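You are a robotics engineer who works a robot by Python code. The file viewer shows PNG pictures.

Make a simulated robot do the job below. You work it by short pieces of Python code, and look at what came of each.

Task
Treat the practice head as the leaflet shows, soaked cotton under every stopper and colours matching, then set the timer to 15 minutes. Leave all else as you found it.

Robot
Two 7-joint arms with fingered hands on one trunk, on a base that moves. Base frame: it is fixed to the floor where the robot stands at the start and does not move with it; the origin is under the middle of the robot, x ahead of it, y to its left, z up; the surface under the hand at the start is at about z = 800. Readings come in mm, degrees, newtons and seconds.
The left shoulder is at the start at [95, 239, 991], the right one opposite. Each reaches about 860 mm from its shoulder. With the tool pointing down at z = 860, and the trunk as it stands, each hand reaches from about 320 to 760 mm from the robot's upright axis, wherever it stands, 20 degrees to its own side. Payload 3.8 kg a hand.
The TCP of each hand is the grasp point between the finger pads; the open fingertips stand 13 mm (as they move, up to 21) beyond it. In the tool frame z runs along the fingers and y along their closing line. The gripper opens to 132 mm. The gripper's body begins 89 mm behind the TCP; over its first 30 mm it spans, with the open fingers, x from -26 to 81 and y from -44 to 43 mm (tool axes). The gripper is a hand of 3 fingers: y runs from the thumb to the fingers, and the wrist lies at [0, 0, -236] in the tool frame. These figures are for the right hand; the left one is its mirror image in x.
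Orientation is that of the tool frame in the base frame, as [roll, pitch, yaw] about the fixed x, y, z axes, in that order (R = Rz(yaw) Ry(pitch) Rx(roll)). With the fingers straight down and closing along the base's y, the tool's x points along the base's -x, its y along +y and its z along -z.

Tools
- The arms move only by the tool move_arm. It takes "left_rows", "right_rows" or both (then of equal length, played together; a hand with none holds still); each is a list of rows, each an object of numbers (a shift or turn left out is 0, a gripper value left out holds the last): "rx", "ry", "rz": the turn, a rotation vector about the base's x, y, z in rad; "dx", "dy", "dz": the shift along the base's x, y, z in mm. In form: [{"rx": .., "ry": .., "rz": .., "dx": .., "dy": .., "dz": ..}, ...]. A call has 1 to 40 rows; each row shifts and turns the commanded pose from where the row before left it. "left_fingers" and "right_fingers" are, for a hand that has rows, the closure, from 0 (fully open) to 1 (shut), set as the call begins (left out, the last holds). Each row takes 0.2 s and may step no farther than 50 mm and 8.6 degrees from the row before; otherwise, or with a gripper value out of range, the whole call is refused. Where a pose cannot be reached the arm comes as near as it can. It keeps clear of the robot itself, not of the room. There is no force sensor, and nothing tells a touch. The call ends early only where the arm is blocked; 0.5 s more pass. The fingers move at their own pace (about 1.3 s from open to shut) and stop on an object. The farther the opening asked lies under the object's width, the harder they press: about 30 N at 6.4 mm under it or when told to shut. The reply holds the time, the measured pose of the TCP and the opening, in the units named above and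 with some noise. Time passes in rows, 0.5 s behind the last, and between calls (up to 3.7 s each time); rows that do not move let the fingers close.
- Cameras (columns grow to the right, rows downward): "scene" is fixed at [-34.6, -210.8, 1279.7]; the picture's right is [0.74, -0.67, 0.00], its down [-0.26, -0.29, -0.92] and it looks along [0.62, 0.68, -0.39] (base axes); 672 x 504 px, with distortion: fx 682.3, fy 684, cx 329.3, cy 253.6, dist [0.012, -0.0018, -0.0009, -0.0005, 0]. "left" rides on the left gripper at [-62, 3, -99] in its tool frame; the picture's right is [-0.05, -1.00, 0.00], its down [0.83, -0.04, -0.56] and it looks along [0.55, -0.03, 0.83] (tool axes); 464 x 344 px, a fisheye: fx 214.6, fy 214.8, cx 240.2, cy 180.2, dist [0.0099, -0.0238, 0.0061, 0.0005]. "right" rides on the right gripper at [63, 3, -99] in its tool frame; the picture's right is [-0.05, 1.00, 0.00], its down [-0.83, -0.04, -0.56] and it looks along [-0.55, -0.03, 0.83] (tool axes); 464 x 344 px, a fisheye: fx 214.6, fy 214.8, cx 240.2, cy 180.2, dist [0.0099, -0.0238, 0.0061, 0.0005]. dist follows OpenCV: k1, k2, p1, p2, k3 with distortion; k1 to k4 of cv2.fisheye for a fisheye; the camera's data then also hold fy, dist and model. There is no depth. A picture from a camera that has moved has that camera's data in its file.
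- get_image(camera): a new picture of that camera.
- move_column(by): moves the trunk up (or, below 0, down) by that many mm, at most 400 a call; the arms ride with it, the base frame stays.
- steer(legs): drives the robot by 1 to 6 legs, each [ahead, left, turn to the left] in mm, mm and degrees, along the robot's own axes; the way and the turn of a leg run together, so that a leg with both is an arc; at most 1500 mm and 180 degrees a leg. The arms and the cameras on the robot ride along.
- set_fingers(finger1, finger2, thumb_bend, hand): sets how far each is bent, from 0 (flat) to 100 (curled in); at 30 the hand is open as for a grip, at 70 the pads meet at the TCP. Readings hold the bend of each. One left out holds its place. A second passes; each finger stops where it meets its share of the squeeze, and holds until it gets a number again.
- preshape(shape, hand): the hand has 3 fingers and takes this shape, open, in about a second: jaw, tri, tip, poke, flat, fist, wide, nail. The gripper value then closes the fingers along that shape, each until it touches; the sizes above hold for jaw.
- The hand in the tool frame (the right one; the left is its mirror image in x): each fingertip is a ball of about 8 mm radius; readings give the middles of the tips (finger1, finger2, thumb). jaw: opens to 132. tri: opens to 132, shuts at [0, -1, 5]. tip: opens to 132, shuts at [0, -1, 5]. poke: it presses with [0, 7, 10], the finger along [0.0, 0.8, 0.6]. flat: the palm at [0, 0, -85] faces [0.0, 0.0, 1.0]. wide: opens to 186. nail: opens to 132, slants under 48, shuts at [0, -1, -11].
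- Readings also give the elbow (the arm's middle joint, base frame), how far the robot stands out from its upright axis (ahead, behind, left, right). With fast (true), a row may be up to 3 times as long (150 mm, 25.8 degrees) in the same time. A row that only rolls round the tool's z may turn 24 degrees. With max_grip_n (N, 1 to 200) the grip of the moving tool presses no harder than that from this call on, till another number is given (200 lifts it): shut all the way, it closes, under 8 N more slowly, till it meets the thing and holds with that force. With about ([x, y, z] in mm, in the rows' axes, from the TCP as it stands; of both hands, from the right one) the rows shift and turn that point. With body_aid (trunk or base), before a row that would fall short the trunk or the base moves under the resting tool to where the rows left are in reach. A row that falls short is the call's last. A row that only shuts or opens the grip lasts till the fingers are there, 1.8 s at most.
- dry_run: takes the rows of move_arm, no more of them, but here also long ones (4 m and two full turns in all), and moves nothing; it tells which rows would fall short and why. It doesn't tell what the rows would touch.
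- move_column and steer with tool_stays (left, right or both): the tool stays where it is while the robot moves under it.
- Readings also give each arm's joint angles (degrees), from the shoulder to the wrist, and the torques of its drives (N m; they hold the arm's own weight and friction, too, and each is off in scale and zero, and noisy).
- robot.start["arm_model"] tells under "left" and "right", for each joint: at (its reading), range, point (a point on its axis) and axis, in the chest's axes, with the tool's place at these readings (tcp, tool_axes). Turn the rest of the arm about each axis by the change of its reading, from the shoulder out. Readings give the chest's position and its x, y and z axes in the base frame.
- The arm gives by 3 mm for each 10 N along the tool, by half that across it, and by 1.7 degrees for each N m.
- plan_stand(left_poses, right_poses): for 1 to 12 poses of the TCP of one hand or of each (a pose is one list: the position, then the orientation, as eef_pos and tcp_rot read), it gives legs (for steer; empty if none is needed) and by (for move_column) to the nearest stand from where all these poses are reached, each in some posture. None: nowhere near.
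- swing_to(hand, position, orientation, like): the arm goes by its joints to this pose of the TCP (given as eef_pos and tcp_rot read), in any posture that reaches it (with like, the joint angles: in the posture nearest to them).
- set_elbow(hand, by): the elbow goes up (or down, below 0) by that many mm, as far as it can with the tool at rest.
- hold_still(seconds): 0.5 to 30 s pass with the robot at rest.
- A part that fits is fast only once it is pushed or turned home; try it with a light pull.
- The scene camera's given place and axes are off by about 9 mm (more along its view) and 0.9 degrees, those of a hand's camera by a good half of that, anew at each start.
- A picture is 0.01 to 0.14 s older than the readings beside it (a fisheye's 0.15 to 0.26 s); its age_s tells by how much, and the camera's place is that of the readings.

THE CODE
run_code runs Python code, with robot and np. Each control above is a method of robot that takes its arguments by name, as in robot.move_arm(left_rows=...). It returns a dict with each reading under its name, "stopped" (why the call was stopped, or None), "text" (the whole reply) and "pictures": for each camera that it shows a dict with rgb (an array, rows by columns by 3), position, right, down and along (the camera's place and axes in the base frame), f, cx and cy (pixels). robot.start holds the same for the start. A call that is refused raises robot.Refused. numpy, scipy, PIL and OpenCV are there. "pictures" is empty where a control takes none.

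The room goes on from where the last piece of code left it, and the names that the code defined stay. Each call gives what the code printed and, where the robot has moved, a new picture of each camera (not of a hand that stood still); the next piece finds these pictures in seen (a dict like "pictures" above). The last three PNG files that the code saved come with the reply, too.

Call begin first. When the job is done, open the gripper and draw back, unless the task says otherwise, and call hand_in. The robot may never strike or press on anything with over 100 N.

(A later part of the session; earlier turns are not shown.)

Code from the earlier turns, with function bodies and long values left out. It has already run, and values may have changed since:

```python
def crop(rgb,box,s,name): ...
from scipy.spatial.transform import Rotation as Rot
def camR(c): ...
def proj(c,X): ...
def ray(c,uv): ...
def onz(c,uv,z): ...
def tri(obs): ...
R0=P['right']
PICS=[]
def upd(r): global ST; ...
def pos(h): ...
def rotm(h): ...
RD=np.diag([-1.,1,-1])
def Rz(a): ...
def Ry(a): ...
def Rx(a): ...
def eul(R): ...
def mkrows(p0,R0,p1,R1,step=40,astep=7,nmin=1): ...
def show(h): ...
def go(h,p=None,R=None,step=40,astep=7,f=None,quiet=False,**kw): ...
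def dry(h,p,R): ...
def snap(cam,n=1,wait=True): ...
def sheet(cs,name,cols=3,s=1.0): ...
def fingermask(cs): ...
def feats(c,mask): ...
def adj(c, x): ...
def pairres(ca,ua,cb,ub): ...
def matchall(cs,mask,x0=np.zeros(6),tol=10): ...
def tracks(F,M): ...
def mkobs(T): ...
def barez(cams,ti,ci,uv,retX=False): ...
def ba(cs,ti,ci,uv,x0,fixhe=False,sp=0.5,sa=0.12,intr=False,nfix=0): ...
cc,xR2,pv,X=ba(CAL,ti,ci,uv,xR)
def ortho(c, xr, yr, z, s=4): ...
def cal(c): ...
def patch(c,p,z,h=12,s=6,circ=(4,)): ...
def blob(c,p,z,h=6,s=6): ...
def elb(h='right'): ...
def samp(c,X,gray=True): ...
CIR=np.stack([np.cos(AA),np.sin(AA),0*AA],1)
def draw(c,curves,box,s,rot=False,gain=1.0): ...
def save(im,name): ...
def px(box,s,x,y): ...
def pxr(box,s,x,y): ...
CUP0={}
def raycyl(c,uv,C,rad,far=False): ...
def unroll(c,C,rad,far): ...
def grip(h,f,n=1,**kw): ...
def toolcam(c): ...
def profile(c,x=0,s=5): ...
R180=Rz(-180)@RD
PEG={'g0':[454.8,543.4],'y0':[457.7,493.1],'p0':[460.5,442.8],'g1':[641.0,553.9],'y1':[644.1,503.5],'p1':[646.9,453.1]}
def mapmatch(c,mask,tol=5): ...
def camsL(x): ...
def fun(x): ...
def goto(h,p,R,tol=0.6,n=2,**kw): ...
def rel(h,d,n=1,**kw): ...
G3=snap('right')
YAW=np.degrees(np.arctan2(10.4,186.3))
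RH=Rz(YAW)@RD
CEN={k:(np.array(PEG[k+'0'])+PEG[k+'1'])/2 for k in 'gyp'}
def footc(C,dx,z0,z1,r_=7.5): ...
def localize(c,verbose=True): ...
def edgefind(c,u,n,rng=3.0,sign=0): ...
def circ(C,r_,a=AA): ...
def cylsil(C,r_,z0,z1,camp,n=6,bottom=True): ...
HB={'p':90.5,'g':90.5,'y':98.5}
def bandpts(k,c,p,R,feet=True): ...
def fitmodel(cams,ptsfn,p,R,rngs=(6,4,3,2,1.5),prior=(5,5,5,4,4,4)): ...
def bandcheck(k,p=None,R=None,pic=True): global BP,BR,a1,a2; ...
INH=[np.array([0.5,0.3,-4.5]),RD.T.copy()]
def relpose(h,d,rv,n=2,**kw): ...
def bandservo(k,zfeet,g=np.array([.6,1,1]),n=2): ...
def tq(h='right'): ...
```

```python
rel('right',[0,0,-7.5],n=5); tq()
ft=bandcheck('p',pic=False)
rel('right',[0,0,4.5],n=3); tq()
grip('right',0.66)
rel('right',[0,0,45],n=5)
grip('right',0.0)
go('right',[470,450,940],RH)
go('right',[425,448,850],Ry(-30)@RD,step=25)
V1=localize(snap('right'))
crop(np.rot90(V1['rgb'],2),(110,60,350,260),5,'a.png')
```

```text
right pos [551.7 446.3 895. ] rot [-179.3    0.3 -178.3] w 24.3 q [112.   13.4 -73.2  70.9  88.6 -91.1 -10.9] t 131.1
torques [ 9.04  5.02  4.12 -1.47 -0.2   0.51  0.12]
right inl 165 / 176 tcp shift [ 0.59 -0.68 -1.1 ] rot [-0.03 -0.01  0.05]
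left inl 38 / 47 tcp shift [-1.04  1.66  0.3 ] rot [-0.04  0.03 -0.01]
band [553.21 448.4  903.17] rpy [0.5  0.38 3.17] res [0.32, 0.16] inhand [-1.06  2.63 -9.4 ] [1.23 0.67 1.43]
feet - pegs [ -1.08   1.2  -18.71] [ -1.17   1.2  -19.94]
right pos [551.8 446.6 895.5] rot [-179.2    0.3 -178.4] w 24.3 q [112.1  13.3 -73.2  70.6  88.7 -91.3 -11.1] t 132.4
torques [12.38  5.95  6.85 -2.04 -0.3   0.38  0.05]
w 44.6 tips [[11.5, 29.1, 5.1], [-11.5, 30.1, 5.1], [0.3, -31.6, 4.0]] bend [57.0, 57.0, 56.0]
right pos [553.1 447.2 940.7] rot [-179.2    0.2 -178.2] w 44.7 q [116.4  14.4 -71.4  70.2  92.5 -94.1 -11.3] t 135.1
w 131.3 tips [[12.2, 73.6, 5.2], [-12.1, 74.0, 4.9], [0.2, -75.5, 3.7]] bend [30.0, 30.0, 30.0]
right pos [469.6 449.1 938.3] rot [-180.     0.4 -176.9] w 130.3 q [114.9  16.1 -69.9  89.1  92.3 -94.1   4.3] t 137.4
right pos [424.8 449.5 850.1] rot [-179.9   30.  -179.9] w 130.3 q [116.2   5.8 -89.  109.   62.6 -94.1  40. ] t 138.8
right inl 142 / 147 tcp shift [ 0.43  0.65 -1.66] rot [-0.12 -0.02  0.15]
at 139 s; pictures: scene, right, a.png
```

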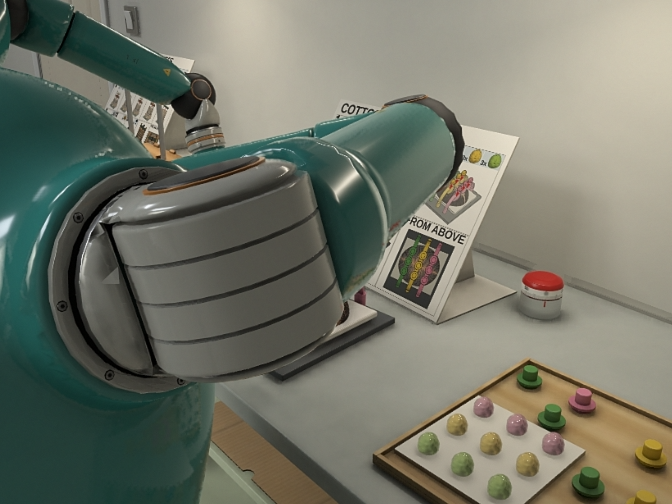

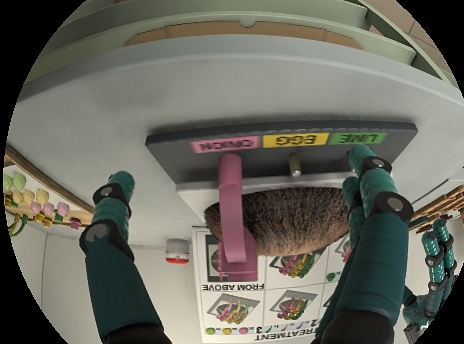

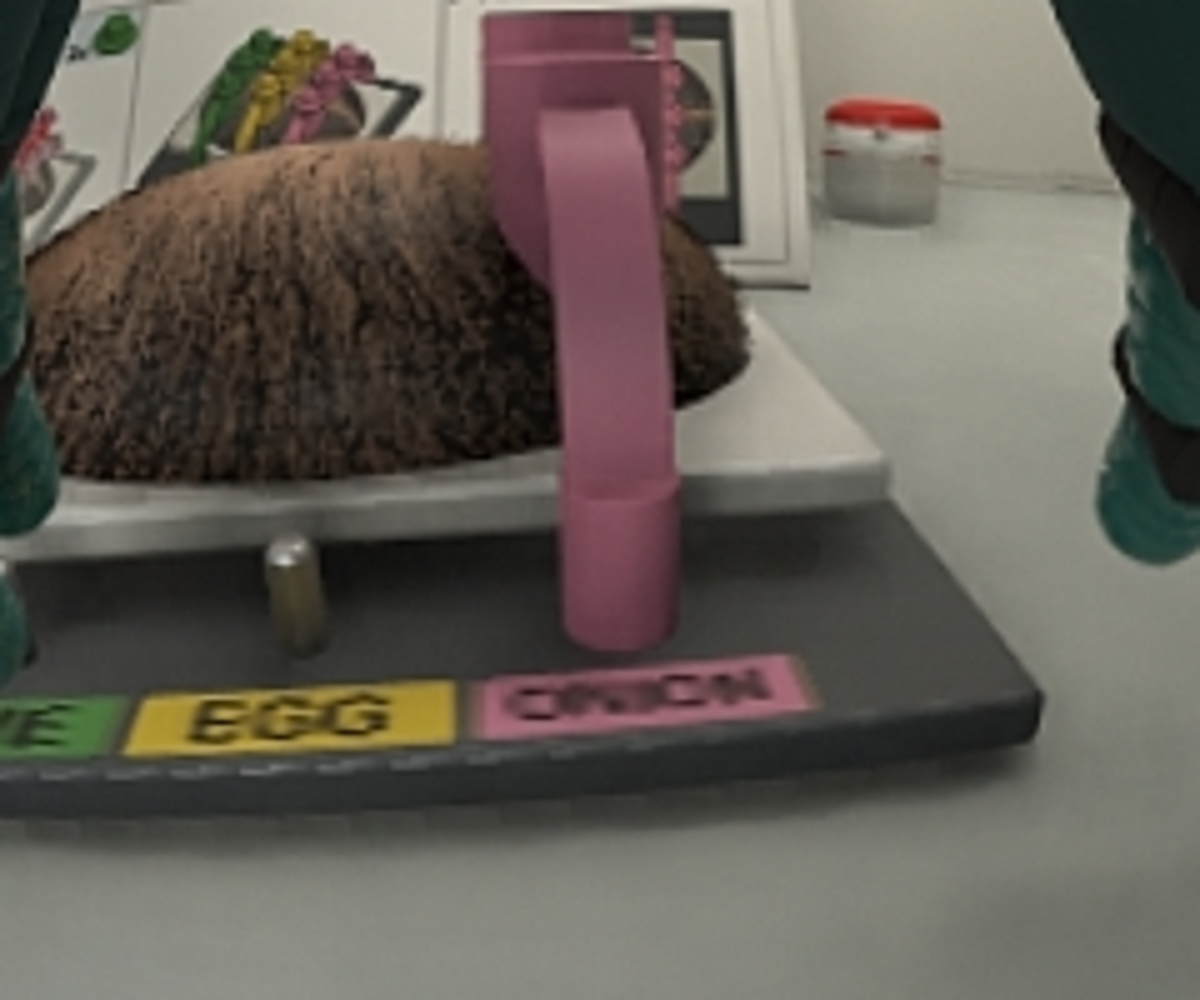

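```python
bb=(110,60,350,260)
print('foot bottom',raycyl(V1,pxr(bb,5,622,650),np.r_[PEG['p0'],0],8.5),'peg bottom',raycyl(V1,pxr(bb,5,303,656),np.r_[PEG['y0'],0],4),'foot top',raycyl(V1,pxr(bb,5,622,497),np.r_[PEG['p0'],0],8.5))
# command-tracked motion: estimate of the commanded pose, filtered against the noisy readings
CMD={h:[pos(h),rotm(h),1.0] for h in ('left','right')}
def filt(h):
    p,R,n=CMD[h]; e=pos(h)-p
    if np.linalg.norm(e)>5: print('cmd off',e); CMD[h]=[pos(h),rotm(h),1.0]; return
    k=1/(n+1); rv=Rot.from_matrix(rotm(h)@R.T).as_rotvec()
    CMD[h]=[p+k*e,Rot.from_rotvec(k*rv).as_matrix()@R,min(n+1,9)]
def mv(h,p=None,R=None,d=None,step=40,astep=7,f=None,free=True,quiet=False,**kw):
    p0,R0,n=CMD[h]
    p=(p0 if p is None else np.array(p,float))+(0 if d is None else np.array(d,float)); R=R0 if R is None else R
    rows=mkrows(p0,R0,p,R,step,astep)
    while rows:
        a={h+'_rows':rows[:40]}; rows=rows[40:]
        if f is not None: a[h+'_fingers']=f
        r=upd(robot.move_arm(**a,**kw))
        if r.get('stopped') or 'short' in r['text']:
            print(r['text'].splitlines()[-1]); CMD[h]=[pos(h),rotm(h),1.0]; show(h); raise RuntimeError('move did not complete')
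    CMD[h]=[p,R,n]
    if free: filt(h)
    if not quiet: show(h)
    return r
mv('right',[440,440,960],RD)
mv('right',[540,200,1000],RD)
mv('right',[580,-50,990],Rz(-90)@RD)
mv('right',[580,-158,950],R180); elb()
grip('right',0.72)
mv('right',[580.3,-158,925],R180,step=10)
G=cal(snap('right'))
p,R,res=fitmodel([G],lambda c,p,R:bandpts('g',c,p,R),CUP0['g',1]+[0,-1,2],Rz(180),rngs=(5,4,3,2,2,1.5,1.5))
print(p,np.array(eul(R)),res,'cam-implied tcp',G['position']-CMD['right'][1]@(np.array([63,3,-99])+RD.T@camR(R0)@xR2[:3]),CMD['right'][0])
save(draw(G,[p+bandpts('g',G,p,R)[0]@R.T],(110,0,390,270),3),'a.png')
```

```text
foot bottom (177.0, 812.4) peg bottom (-171.0, 812.1) foot top (177.0, 838.0)
right pos [440.6 440.3 961.3] rot [ 179.7   -0.2 -179.9] w 130.3 q [116.4  17.9 -67.8  95.5  95.3 -95.3  12.6] t 140.8
right pos [539.3 198.5 998.9] rot [-180.     0.   179.9] w 130.3 q [ 104.8   56.6  -59.4  108.6   99.5 -101.6  -13.2] t 142.6
right pos [579.3 -49.4 991. ] rot [-179.8   -0.4   89.9] w 130.3 q [ 94.1  87.  -60.3  98.6 100.9 -96.5  35.6] t 145.5
right pos [ 580.5 -156.1  950.3] rot [179.9  -0.2   0.1] w 130.3 q [ 87.1  93.8 -64.8  89.1 100.4 -88.4 107.1] t 148.6
elbow [285.1, -218.7, 1190.0] right-most y -284.2
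w 36.2 tips [[12.1, 23.7, 5.1], [-12.2, 24.0, 5.2], [0.1, -25.9, 2.0]] bend [61.0, 61.0, 59.0]
right pos [ 580.1 -158.3  924.2] rot [-180.    -0.1    0.2] w 37.3 q [ 84.4  93.2 -65.4  89.4  99.6 -85.2 107.1] t 151.9
[ 580.01 -159.77  897.83] [  -0.02    0.79 -179.74] [0.28] cam-implied tcp [ 579.13 -158.42  925.39] [ 580.27 -158.05  924.87]
at 152 s; pictures: scene, right, a.png
```

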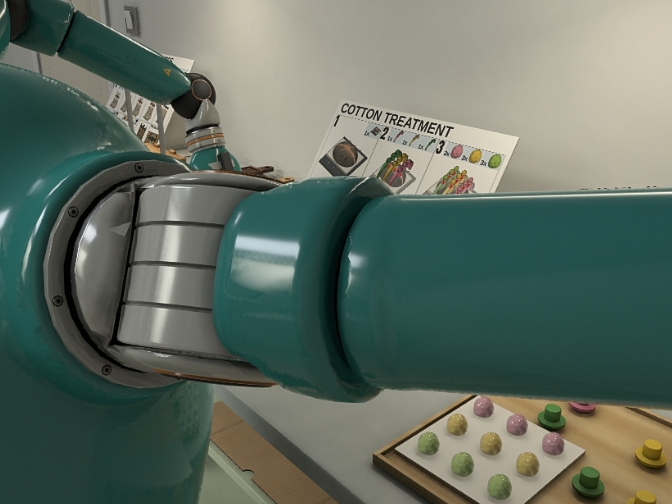

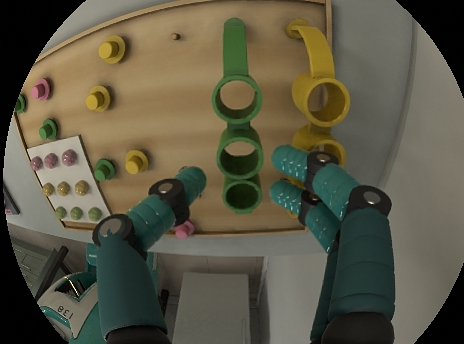

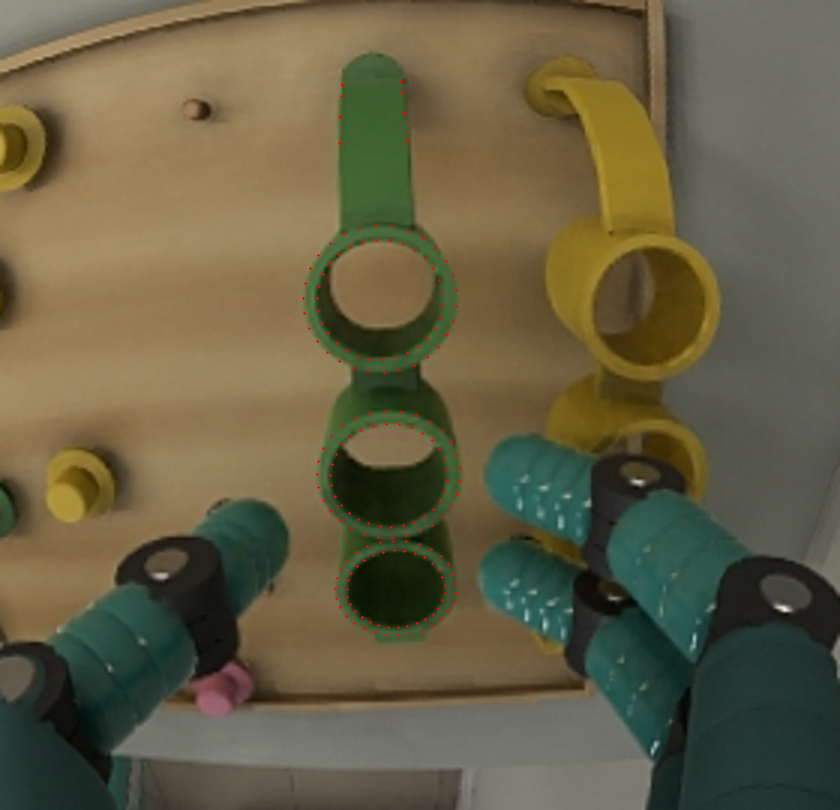

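```python
MNT={}
for h in ('left','right'):
    cs=[c for c in PICS if c['cam']==h and 'tcp' in c]
    MNT[h]=(np.median([c['R'].T@(cal(c)['position']-c['tcp']) for c in cs],0),Rot.from_matrix(np.array([c['R'].T@camR(cal(c)) for c in cs])).mean().as_matrix()); print(h,MNT[h][0])
def tcpcam(c):
    o,Rc=MNT[c['cam']]; R=camR(c)@Rc.T; return c['position']-R@o,R
def cmdcam(c):
    # camera placed by the tracked command instead of by the noisy reading
    h=c['cam']; o,Rc=MNT[h]; d=dict(c); p,R,_=CMD[h]; d['position']=p+R@o; d['right'],d['down'],d['along']=(R@Rc).T; return d
c_=cal(G3); p3,R3,_=fitmodel([c_],lambda c,p,R:bandpts('p',c,p,R),np.array([581.6,-102,898.8]),Rz(180),rngs=(3,2,1.5)); t3,tR3=tcpcam(c_); GRASP=tR3.T@(p3-t3); print('held cup in tool',GRASP)
def aimband(k,guess,Rg):
    G=cmdcam(snap('right'))
    p,R,res=fitmodel([G],lambda c,p,R:bandpts(k,c,p,R),guess,Rg,rngs=(5,4,3,2,2,1.5,1.5))
    print('band',p,np.array(eul(R)),res); return p,R,G
p,R,G=aimband('g',p,Rz(180))
tgt=p-R180@GRASP; print(tgt)
mv('right',[tgt[0],tgt[1],912],step=10)
mv('right',[tgt[0],tgt[1],891.5],step=6)
p,R,G=aimband('g',p,Rz(180)); print('in tool',CMD['right'][1].T@(p-CMD['right'][0]))
grip('right',1.0,max_grip_n=18)
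Ga=snap('right')
mv('right',d=[0,0,30],step=5)
mv('right',d=[0,0,90],step=25)
Gb=snap('right')
sheet([G,Ga,Gb],'a.png')
```

```text
left [ -64.43    2.93 -102.63]
right [ 66.69   4.95 -99.36]
held cup in tool [-0.1   2.55 -7.27]
band [ 580.13 -160.06  897.57] [   0.21    0.55 -179.87] [0.32]
[ 580.23 -157.51  890.29]
right pos [ 579.6 -157.9  912.4] rot [-180.    -0.2    0.1] w 37.3 q [ 83.1  93.  -65.8  89.8  99.2 -83.5 107.3] t 153.5
right pos [ 580.1 -157.9  891.9] rot [-180.    -0.2    0.1] w 37.3 q [ 81.1  92.2 -66.3  89.8  98.4 -80.9 107.4] t 154.8
band [ 580.43 -160.09  897.34] [   0.      0.51 -179.83] [0.33]
in tool [ 0.22  2.54 -5.79]
w 25.5 tips [[11.5, 19.4, 4.5], [-12.2, 19.3, 4.9], [-0.1, -21.3, 3.8]] bend [64.0, 63.0, 62.0]
right pos [ 578.6 -157.6  923.2] rot [-180.    -0.2    0.1] w 24.7 q [ 83.4  93.3 -64.5  89.8  99.4 -85.  107.4] t 158.4
right pos [ 580.2 -158.2 1012.2] rot [-179.8    0.3    0.1] w 24.7 q [ 93.2  93.4 -61.6  85.3 101.2 -98.4 106.1] t 159.7
at 160 s; pictures: scene, right, a.png
```

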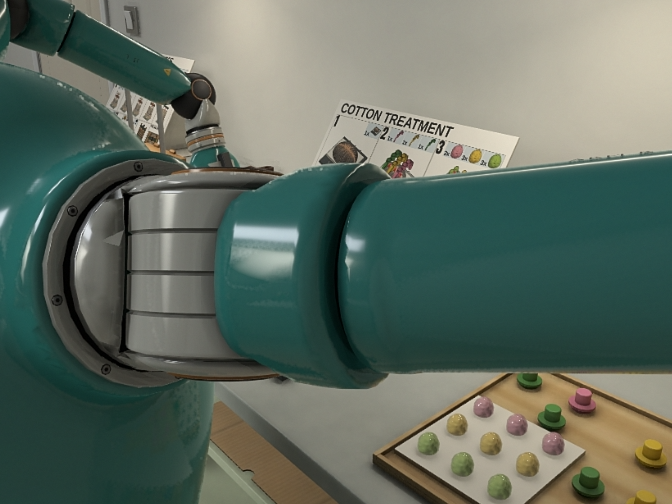

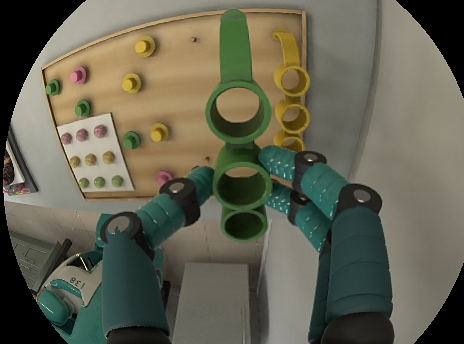

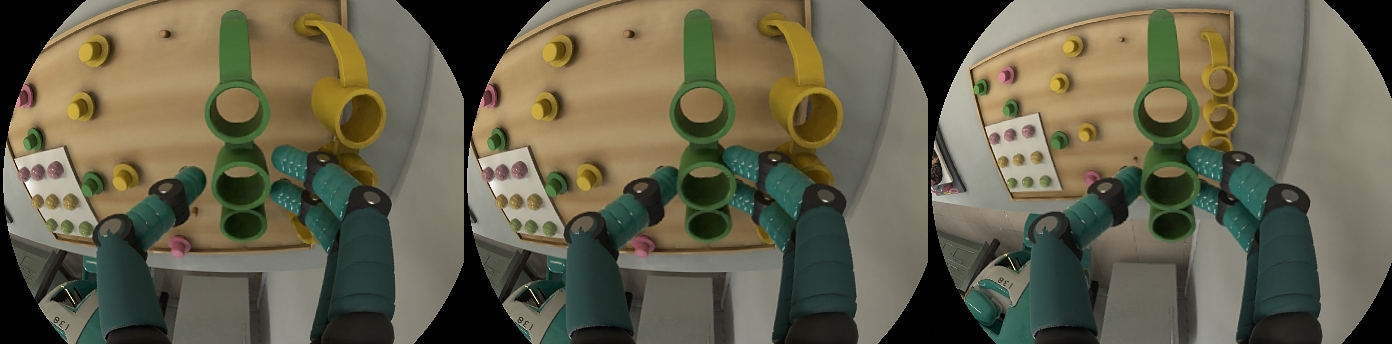

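```python
mv('left',[545,715,890],Rx(-25)@Rz(93)@RD)
mv('right',[560,50,1020],Rz(-90)@RD,step=30,astep=6)
mv('right',[550,280,1020],RH,step=30,astep=6)
dry('right',np.r_[CEN['g'],1020],RH); dry('right',np.r_[CEN['g'],895],RH)
```

```text
left pos [543.4 714.3 889.7] rot [178.2 -24.9 -86.5] w 131.8 q [-51.5 126.   45.3  84.4 -34.3  62.   -4. ] t 161.0
right pos [ 561.8   48.8 1018.9] rot [179.9   0.   90.2] w 24.7 q [  96.3   76.5  -54.9  105.8  101.1 -102.3   53.5] t 164.5
right pos [ 550.5  278.  1019.6] rot [-179.8    0.2 -176.7] w 24.7 q [ 115.3   44.9  -65.3   97.6  101.7 -100.4  -13.4] t 168.1
every row is in reach
right fingertips at the last pose, as now bent (base frame): [[535.0, 569.0, 1015.0], [559.0, 570.0, 1015.0], [549.0, 530.0, 1017.0]]
every row is in reach
right fingertips at the last pose, as now bent (base frame): [[535.0, 569.0, 890.0], [559.0, 570.0, 890.0], [549.0, 530.0, 892.0]]
at 168 s; pictures: scene, right, left
```

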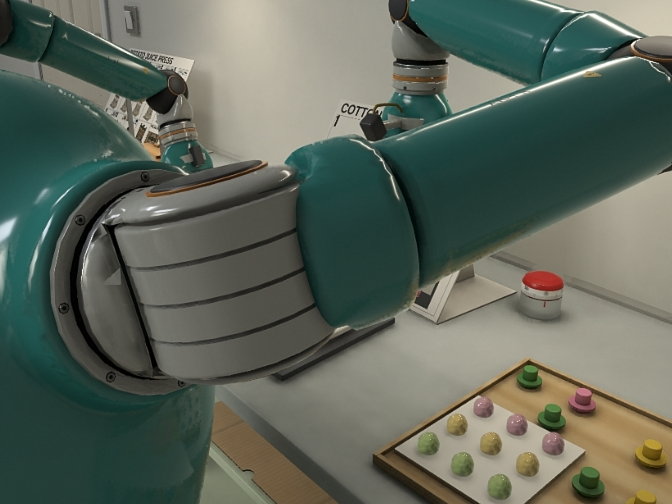

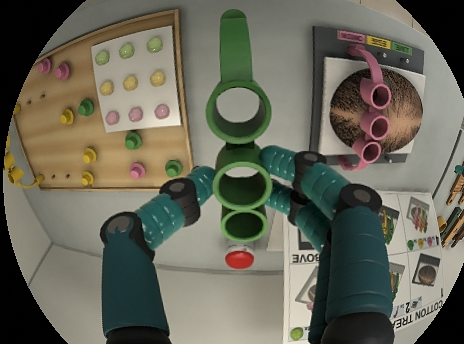

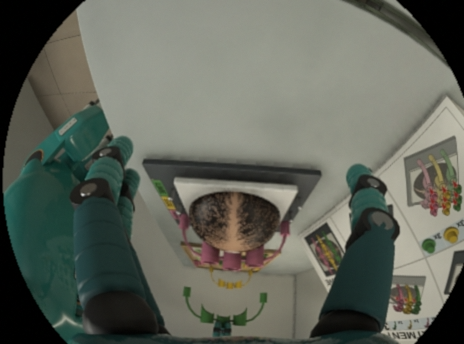

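```python
def bandcheck(k,pic=True):
    global a1,a2,BP,BR,TP,TR
    a1=localize(snap('right'),False); a2=localize(snap('left',wait=False),False)
    TP,TR=tcpcam(a1); print('tcp by camera - cmd',TP-CMD['right'][0])
    BP,BR,res=fitmodel([a1,a2],lambda c,p,R:bandpts(k,c,p,R),TP+TR@INH[0],TR@INH[1],rngs=(4,3,2,2,1.5,1.5))
    INH[0]=TR.T@(BP-TP); INH[1]=TR.T@BR
    ft=[BP+BR@np.array([x,0,-HB[k]]) for x in (-93.3,93.3)]
    print('band',BP,'rpy',np.array(eul(BR)),'res',res,'inhand',INH[0],np.array(eul(RD@INH[1])))
    print('feet - pegs',ft[0]-np.r_[PEG[k+'0'],832],ft[1]-np.r_[PEG[k+'1'],832])
    if pic:
        pg=[(np.r_[PEG[k+j],828]+CIR[::6]*4,3) for j in '01']
        i1=draw(a1,[BP+bandpts(k,a1,BP,BR)[0]@BR.T]+pg,(170,0,310,250),3,rot=True,gain=1.2)
        i2=draw(a2,[BP+bandpts(k,a2,BP,BR)[0]@BR.T]+pg,(110,140,360,328),4,rot=True,gain=1.4)
        save(np.hstack([i1,i2[:750]]),'a.png')
    return ft
def bandservo(k,zfeet,off=(-0.6,0.6),g=np.array([.7,.7,1]),step=5,**kw):
    rv=Rot.from_matrix(Rz(YAW)@BR.T).as_rotvec()*g; dR=Rot.from_rotvec(rv).as_matrix()
    fc=BP+BR@np.array([0,0,-HB[k]])
    d=np.r_[CEN[k]+off,zfeet]+dR@(TP-fc)-TP; print('delta',d,np.degrees(rv))
    return mv('right',d=d,R=dR@CMD['right'][1],step=step,**kw)
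mv('right',np.r_[CEN['g']+[0,-2.5],1020],RH,step=30)
mv('right',np.r_[CEN['g']+[0,-2.5],935],RH,step=20)
INH=[np.array([0,2.5,-6.]),RD.T.copy()]
ft=bandcheck('g',pic=False)
bandservo('g',837)
ft=bandcheck('g')
```

```text
right pos [ 546.4  546.9 1019.3] rot [-179.8    0.1 -176.8] w 23.8 q [133.6  -8.7 -67.8  26.3  96.8 -99.5 -28.8] t 170.4
right pos [549.3 546.8 934.8] rot [-179.7    0.3 -176.9] w 23.8 q [123.8  -8.1 -72.6  34.7  93.9 -91.8 -24.6] t 171.8
tcp by camera - cmd [1.15 0.79 0.29]
band [548.98 550.02 940.74] rpy [0.26 0.14 3.18] res [0.28, 0.4] inhand [ 0.03  3.01 -5.48] [ 0.36  0.27 -0.01]
feet - pegs [ 0.77  1.83 18.47] [ 0.88  1.69 18.  ]
delta [ -1.59  -0.9  -13.23] [-0.17 -0.11  0.01]
right pos [547.4 545.4 921.3] rot [-179.8    0.3 -176.9] w 23.8 q [122.   -7.3 -73.2  37.5  93.  -90.8 -23.1] t 173.3
tcp by camera - cmd [ 0.54 -0.21 -0.72]
band [546.98 548.18 926.25] rpy [ 0.04 -0.2   3.15] res [0.3, 0.34] inhand [-0.09  3.06 -5.27] [ 0.17 -0.02 -0.03]
feet - pegs [-0.66 -0.26  3.42] [-0.54 -0.51  4.08]
at 174 s; pictures: scene, right, a.png
```

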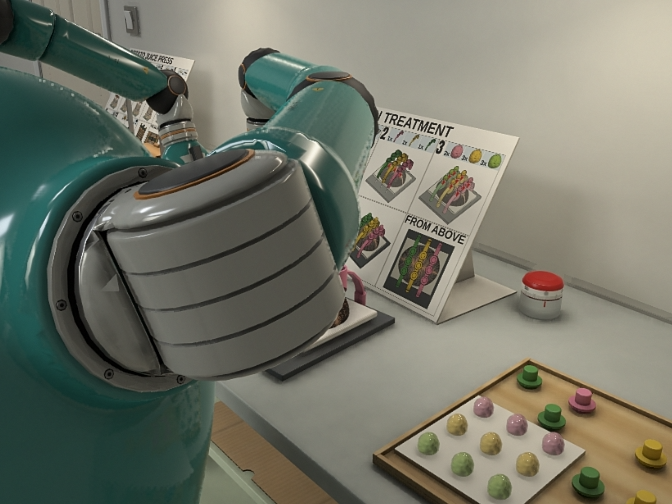

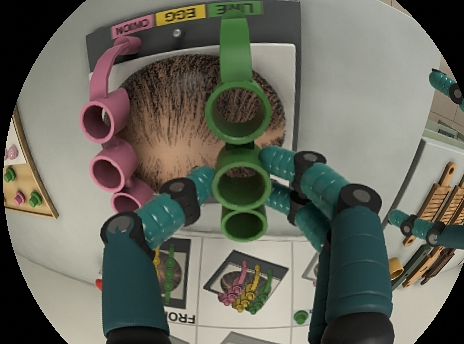

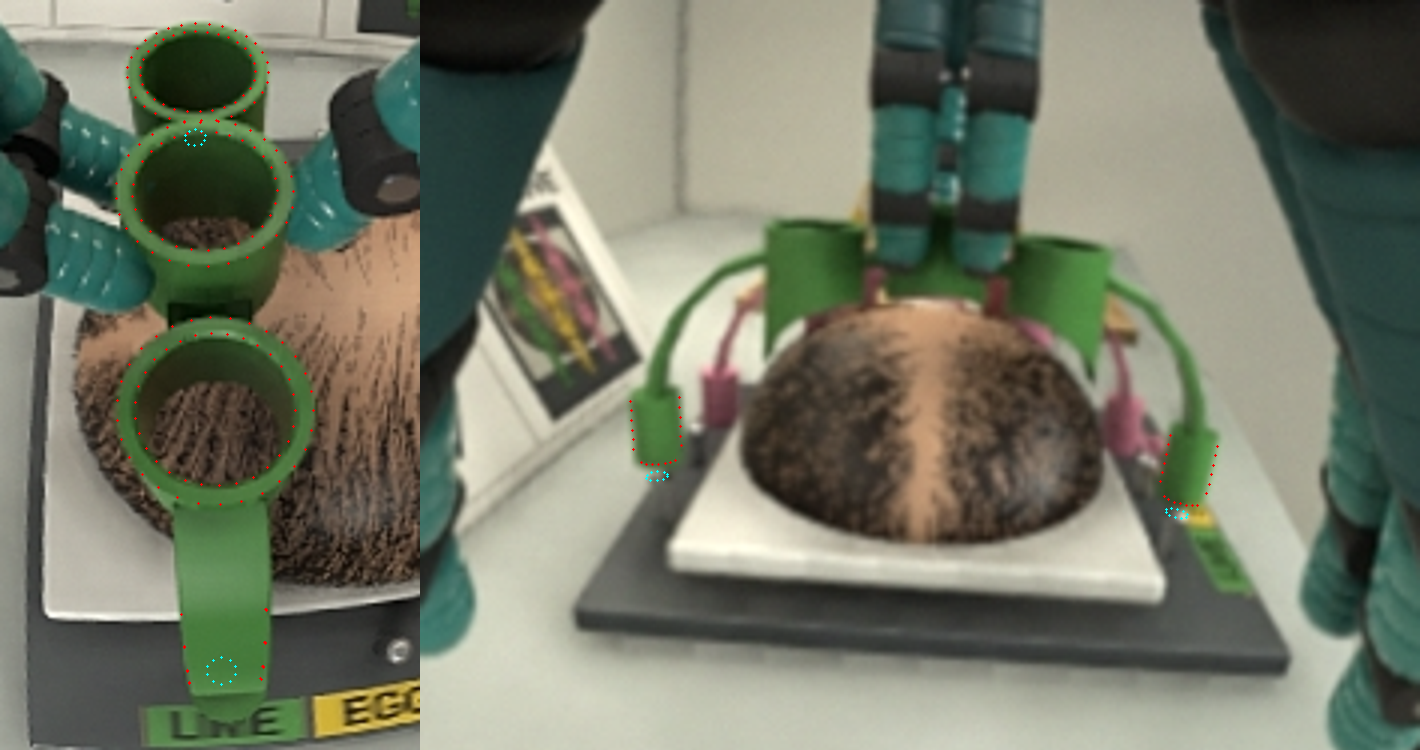

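```python
mv('right',d=[0,0.8,-12],step=2.5); tq()
ft=bandcheck('g',pic=False)
if abs(ft[0][2]-ft[1][2])<3 and max(ft[0][2],ft[1][2])<827:
    bandservo('g',812.5,step=2.5,g=np.array([.3,.3,.5])); tq()
    ft=bandcheck('g',pic=False)
    mv('right',d=[0,0,-4],step=1.5,free=False); tq()
    ft=bandcheck('g')
```

```text
right pos [546.9 546.2 909.4] rot [-179.9    0.1 -176.8] w 23.8 q [120.9  -8.  -73.6  37.   92.2 -89.9 -23.3] t 175.2
torques [11.32  8.1   4.68 -1.42  0.03  0.1   0.16]
tcp by camera - cmd [ 0.21  0.21 -0.53]
band [546.66 549.39 914.45] rpy [ 0.15 -0.19  3.19] res [0.33, 0.26] inhand [-0.06  3.04 -5.31] [ 0.33  0.04 -0.03]
feet - pegs [-1.01  1.04 -8.36] [-0.9   0.94 -7.74]
delta [  0.44  -0.32 -11.44] [-0.05  0.05  0.  ]
right pos [547.7 544.6 897.7] rot [-179.9    0.2 -176.9] w 23.8 q [119.8  -8.5 -74.   36.5  91.5 -89.1 -23.7] t 177.0
torques [11.06  7.42  3.99 -1.55 -0.17  0.23  0.18]
tcp by camera - cmd [ 0.75  0.26 -0.54]
band [547.67 548.92 903.1 ] rpy [0.47 0.29 3.25] res [0.31, 0.59] inhand [-0.02  2.96 -5.46] [0.6  0.5  0.04]
feet - pegs [ -0.78   0.93 -18.93] [ -0.68   1.02 -19.86]
right pos [547.  544.5 897.9] rot [-180.     0.3 -176.9] w 24.3 q [119.5  -8.4 -74.   36.9  91.3 -88.9 -23.4] t 178.4
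torques [ 8.31  6.22  2.69 -1.53 -0.07  0.2   0.16]
tcp by camera - cmd [ 0.57 -0.03  2.32]
band [547.42 548.45 902.88] rpy [0.83 0.19 3.21] res [0.28, 0.56] inhand [ 0.05  2.8  -6.39] [0.87 0.5  0.04]
feet - pegs [ -0.9    1.11 -19.3 ] [ -0.79   1.06 -19.92]
at 179 s; pictures: scene, right, a.png
```

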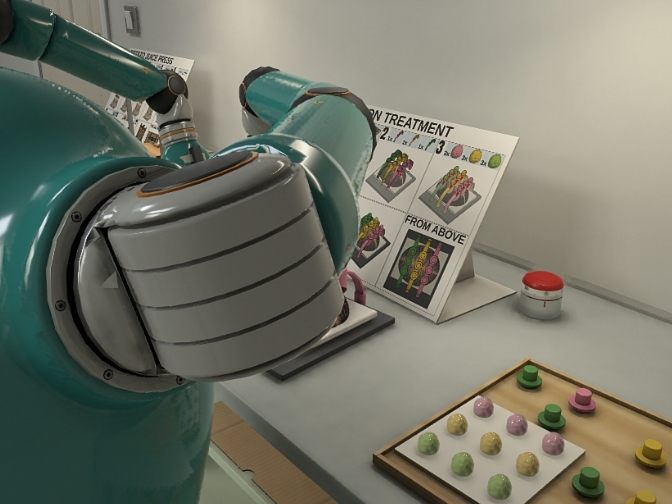

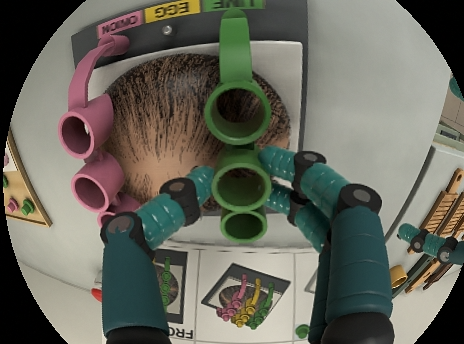

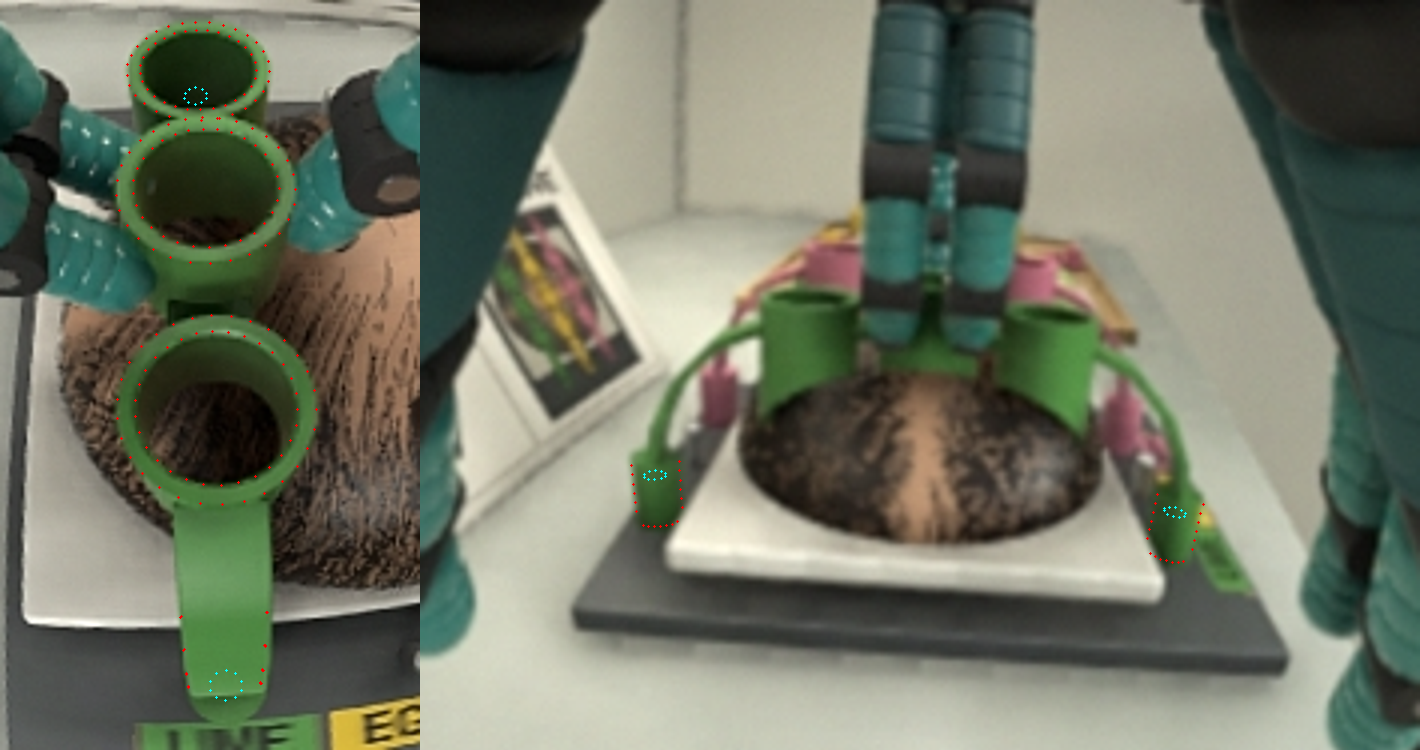

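```python
mv('right',d=[0,0,3],free=False)
grip('right',0.70)
mv('right',d=[0,0,35],step=9)
mv('right',[545,500,990],RD)
mv('right',[550,200,1000],RD)
mv('right',[580,-100,990],RD); elb()
mv('right',[580,-215,940],RD,step=25); elb()
p,R,G=aimband('y',CUP0['y',1]+[0,-1,1.5],np.eye(3))
save(draw(G,[p+bandpts('y',G,p,R)[0]@R.T],(110,0,390,270),3),'a.png')
```

```text
right pos [547.  544.2 898.1] rot [-179.9    0.2 -176.9] w 24.1 q [119.6  -8.3 -73.9  37.   91.3 -89.1 -23.3] t 179.4
w 39.2 tips [[11.5, 26.3, 4.7], [-12.3, 27.4, 5.6], [-0.8, -29.3, 4.0]] bend [58.0, 58.0, 58.0]
right pos [548.3 545.  932.6] rot [-179.9    0.2 -176.9] w 39.1 q [122.7  -7.5 -71.4  36.5  92.1 -92.1 -23.7] t 181.8
right pos [544.3 499.7 991.9] rot [179.9  -0.1 179.7] w 39.2 q [124.7   5.9 -70.1  55.3  97.  -96.3 -13.2] t 182.6
right pos [547.6 200.5 998.7] rot [179.8   0.  179.7] w 39.2 q [109.3  57.9 -65.  106.9 101.6 -97.9 -15. ] t 184.6
right pos [ 581.  -101.4  990.9] rot [180.    0.  179.7] w 39.2 q [ 94.6  91.6 -62.7  94.3 101.5 -95.5 -62.9] t 186.8
elbow [304.4, -208.1, 1193.6] right-most y -278.2
right pos [ 580.4 -214.8  938.6] rot [179.9   0.  179.7] w 39.2 q [ 84.5  95.2 -64.1  80.1 100.9 -88.1 -83.2] t 188.5
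elbow [280.0, -220.5, 1180.1] right-most y -292.2
band [ 579.92 -213.37  906.06] [ 0.38 -0.09  0.4 ] [0.23]
at 189 s; pictures: scene, right, a.png
```

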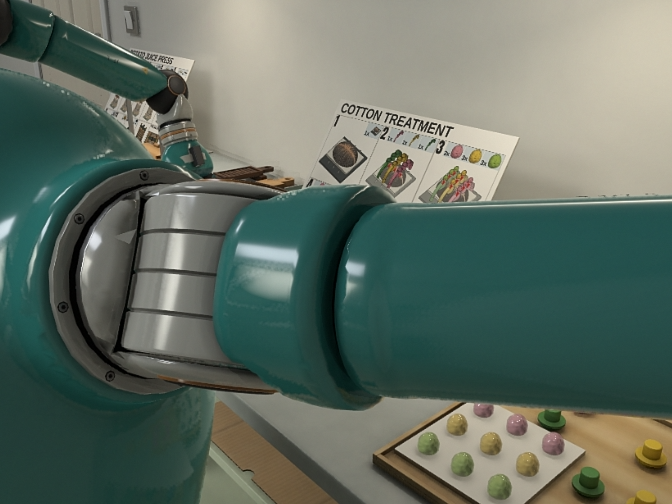

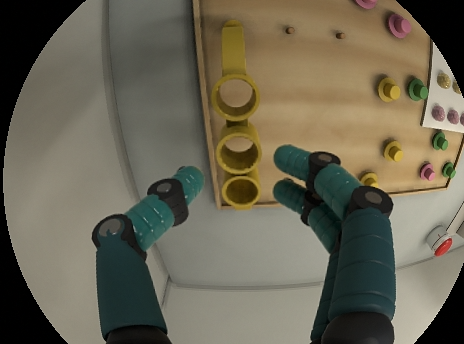

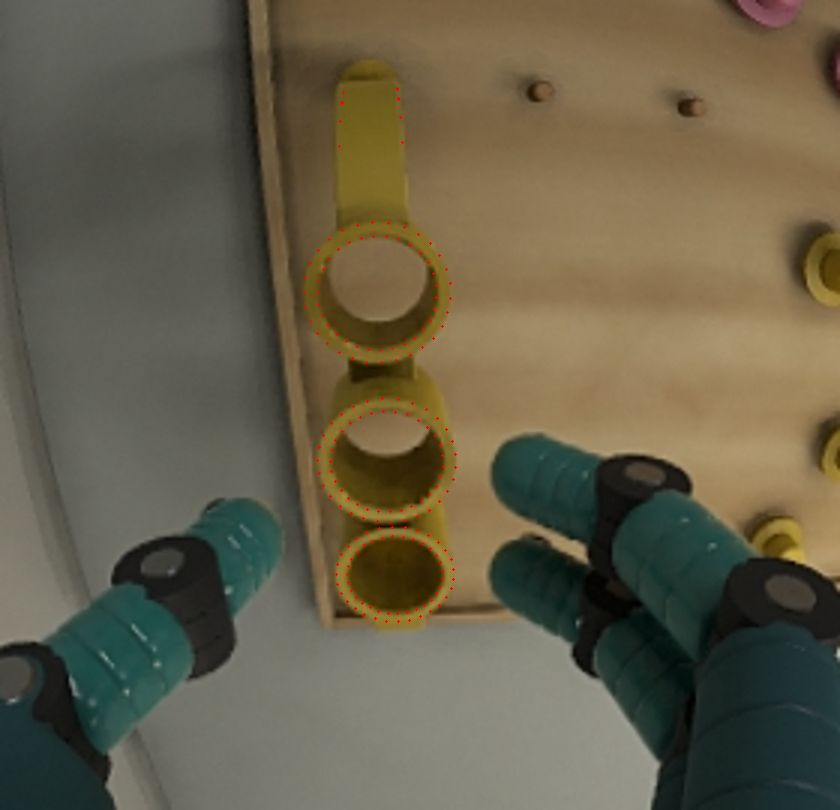

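```python
HB['y']=99.0
tgt=p-RD@np.array([0,2.6,-3.3])
mv('right',[tgt[0],tgt[1],921],step=10,quiet=True)
mv('right',tgt,step=6)
p,R,G=aimband('y',p,np.eye(3)); print('in tool',CMD['right'][1].T@(p-CMD['right'][0]))
grip('right',1.0,max_grip_n=18)
mv('right',d=[0,0,30],step=5)
mv('right',d=[0,0,100],step=25)
Gb=snap('right')
mv('right',[550,280,1030],RH,step=30)
mv('left',[548,680,890],Rx(-25)@Rz(93)@RD)
mv('right',np.r_[CEN['y']+[0,-2.5],1030],RH,step=30)
INH=[np.array([0,2.6,-3.3]),RD.T.copy()]
mv('right',d=[0,0,-20],step=30)
G=cal(snap('right')); TP,TR=tcpcam(G)
p,R,res=fitmodel([G],lambda c,p,R:bandpts('y',c,p,R),TP+TR@INH[0],TR@INH[1],rngs=(5,4,3,2,1.5,1.5)); print(p,eul(R),res)
INH=[TR.T@(p-TP),TR.T@R]
```

```text
right pos [ 580.3 -215.7  903.5] rot [180.    0.  179.7] w 39.2 q [ 81.6  93.9 -67.3  80.6 100.7 -82.2 -83. ] t 190.9
band [ 579.79 -214.16  905.42] [ 1.04 -0.58  0.4 ] [0.3]
in tool [ 0.17  1.79 -2.59]
w 23.6 tips [[12.2, 19.6, 5.5], [-12.2, 20.1, 5.0], [0.0, -18.1, 4.1]] bend [63.0, 63.0, 63.0]
right pos [ 580.5 -215.2  932.5] rot [180.    0.  179.7] w 23.6 q [ 84.1  94.8 -65.4  80.2 100.9 -86.6 -83.1] t 194.5
right pos [ 580.5 -215.3 1033.6] rot [-180.     0.   179.8] w 23.6 q [  93.7   94.2  -59.7   74.7   99.1 -102.2  -84.4] t 195.7
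right pos [ 551.4  280.7 1029.8] rot [ 179.9    0.  -176.8] w 23.2 q [ 115.3   44.3  -64.9   96.2  102.3 -100.9  -13.9] t 200.1
left pos [548.7 679.7 889.3] rot [178.3 -24.7 -86.4] w 131.8 q [-48.7 127.3  45.3  89.4 -36.1  58.9   1.9] t 200.8
right pos [ 553.5  498.4 1029.6] rot [-179.8    0.2 -176.8] w 23.1 q [129.4   5.4 -68.9  49.4  99.  -99.6 -20. ] t 202.9
right pos [ 553.4  498.3 1009. ] rot [-179.9    0.3 -176.8] w 23.1 q [127.4   5.4 -69.6  51.2  97.8 -98.  -19.2] t 203.4
[ 552.97  503.99 1013.52] [-2.7321286203649904, 0.13544803653012819, 4.401697188047507] [0.32]
at 204 s; pictures: scene, right, left
```

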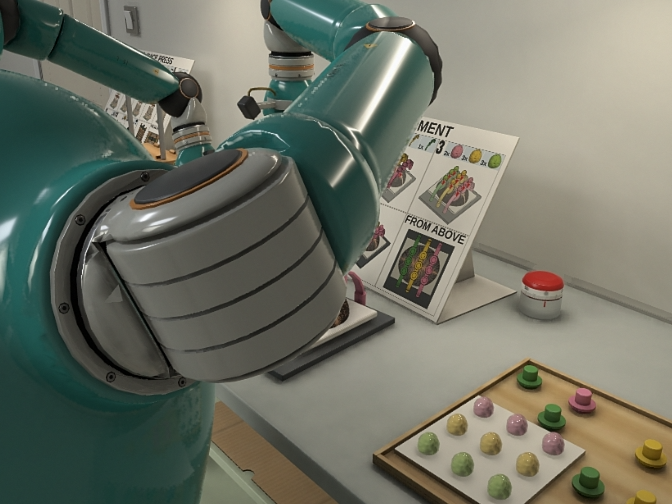

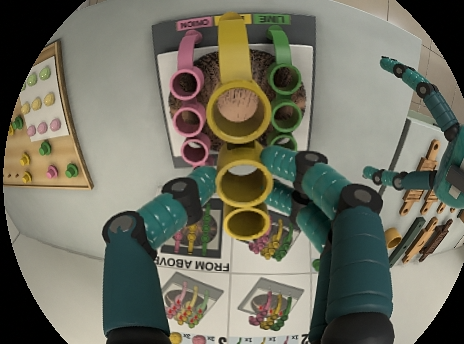

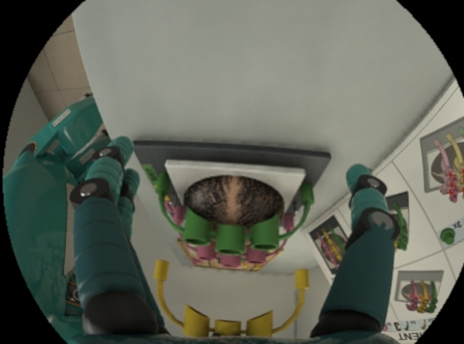

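```python
mv('right',np.r_[CEN['y']+[0,-2.5],965],RH,step=15)
ft=bandcheck('y',pic=False)
bandservo('y',850,g=np.array([1,.7,1]))
ft=bandcheck('y',pic=False)
bandservo('y',837)
ft=bandcheck('y')
```

```text
right pos [551.8 496.5 966. ] rot [-179.9    0.2 -176.8] w 23.1 q [122.7   5.7 -72.3  55.6  96.  -93.8 -17.1] t 204.8
tcp by camera - cmd [0.69 1.6  0.91]
band [551.67 501.76 969.25] rpy [-1.15  0.32  4.16] res [0.33, 0.34] inhand [-0.25  4.28 -3.24] [-1.14  0.49  0.93]
feet - pegs [ 0.51 -0.14 38.79] [ 0.22  2.99 37.74]
delta [ -1.31  -2.79 -20.33] [ 1.17 -0.17 -0.97]
right pos [549.6 493.6 945. ] rot [ 178.8    0.2 -177.8] w 23.1 q [119.8   7.5 -72.7  60.2  94.5 -91.3 -14.1] t 206.7
tcp by camera - cmd [-0.27 -0.1   0.22]
band [549.47 497.28 948.39] rpy [0.03 0.16 3.22] res [0.33, 0.29] inhand [-0.24  4.31 -3.29] [-1.15  0.33  0.96]
feet - pegs [-1.66 -1.04 17.66] [-1.76 -0.95 17.13]
delta [  0.92   1.61 -12.39] [-0.01 -0.11 -0.03]
right pos [549.3 495.  931.4] rot [ 178.9    0.2 -177.7] w 23.1 q [118.7   6.6 -73.3  59.4  93.6 -90.4 -14.5] t 208.0
tcp by camera - cmd [ 0.06  0.33 -0.77]
band [550.71 499.33 934.73] rpy [0.33 0.3  3.36] res [0.37, 0.34] inhand [-0.36  4.29 -3.12] [-0.83  0.46  1.06]
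feet - pegs [-0.68  1.29  4.22] [-0.8   1.84  3.25]
at 209 s; pictures: scene, right, a.png
```

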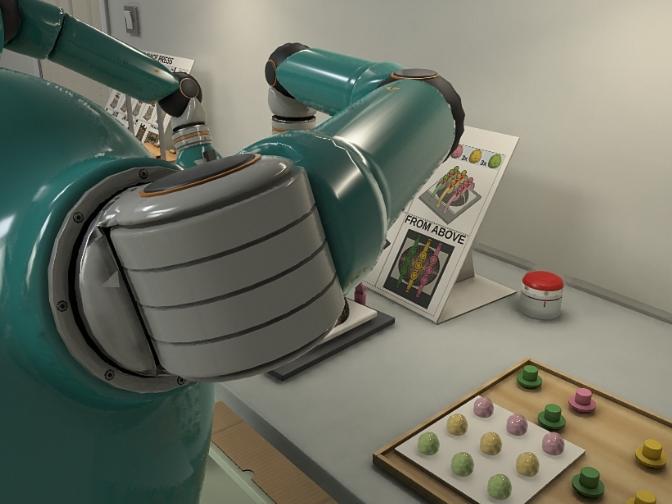

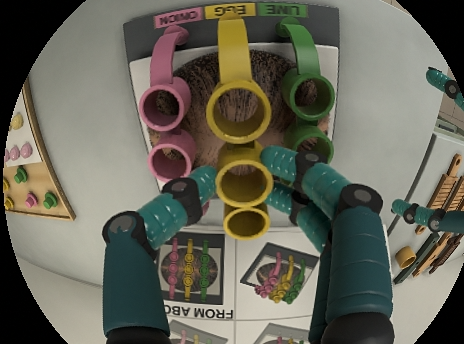

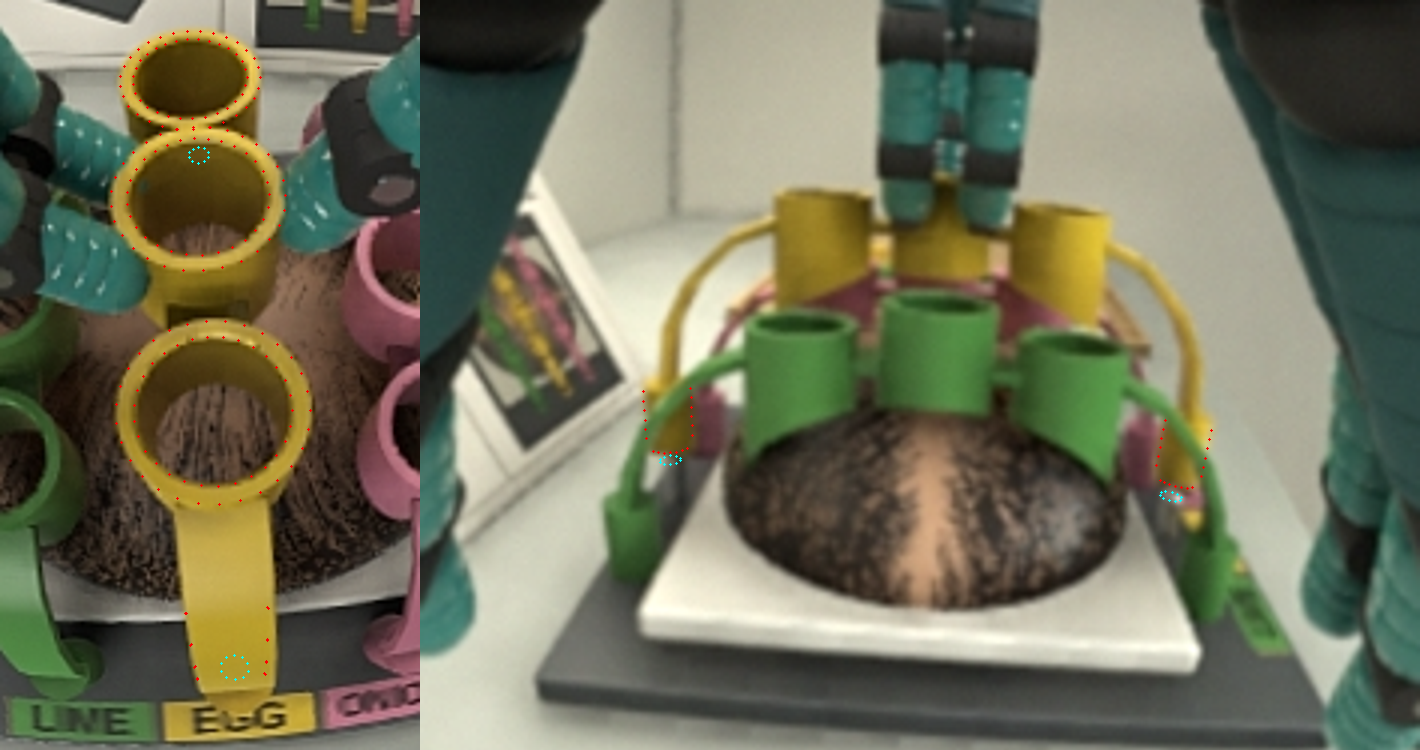

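```python
ims=[]
for r0 in (0,-1.5):
    p,R,res=fitmodel([a1],lambda c,p,R:bandpts('y',c,p,R),BP,Rx(r0)@BR,rngs=(3,2,1.5,1.5,1.2)); print(p,np.array(eul(R)),res,[p+R@np.array([x,0,-99])-np.r_[PEG['y'+j],832] for x,j in ((-93.3,'0'),(93.3,'1'))])
    ims.append(draw(a1,[p+bandpts('y',a1,p,R)[0]@R.T,(circ([-93.3,0,-75],8.5)[0]@R.T+p,1),(np.r_[PEG['y0'],828]+CIR[::6]*4,3)],(195,0,275,100),7,rot=True,gain=1.3))
sheet(ims,'a.png',cols=2)
```

```text
[550.58 499.39 934.95] [-0.31  0.05  3.38] [0.3] [array([-0.3 ,  0.25,  4.03]), array([-0.42,  0.84,  3.88])]
[550.6  499.42 934.93] [-0.63  0.04  3.39] [0.31] [array([-0.24, -0.3 ,  3.99]), array([-0.36,  0.35,  3.88])]
at 209 s; pictures: a.png
```

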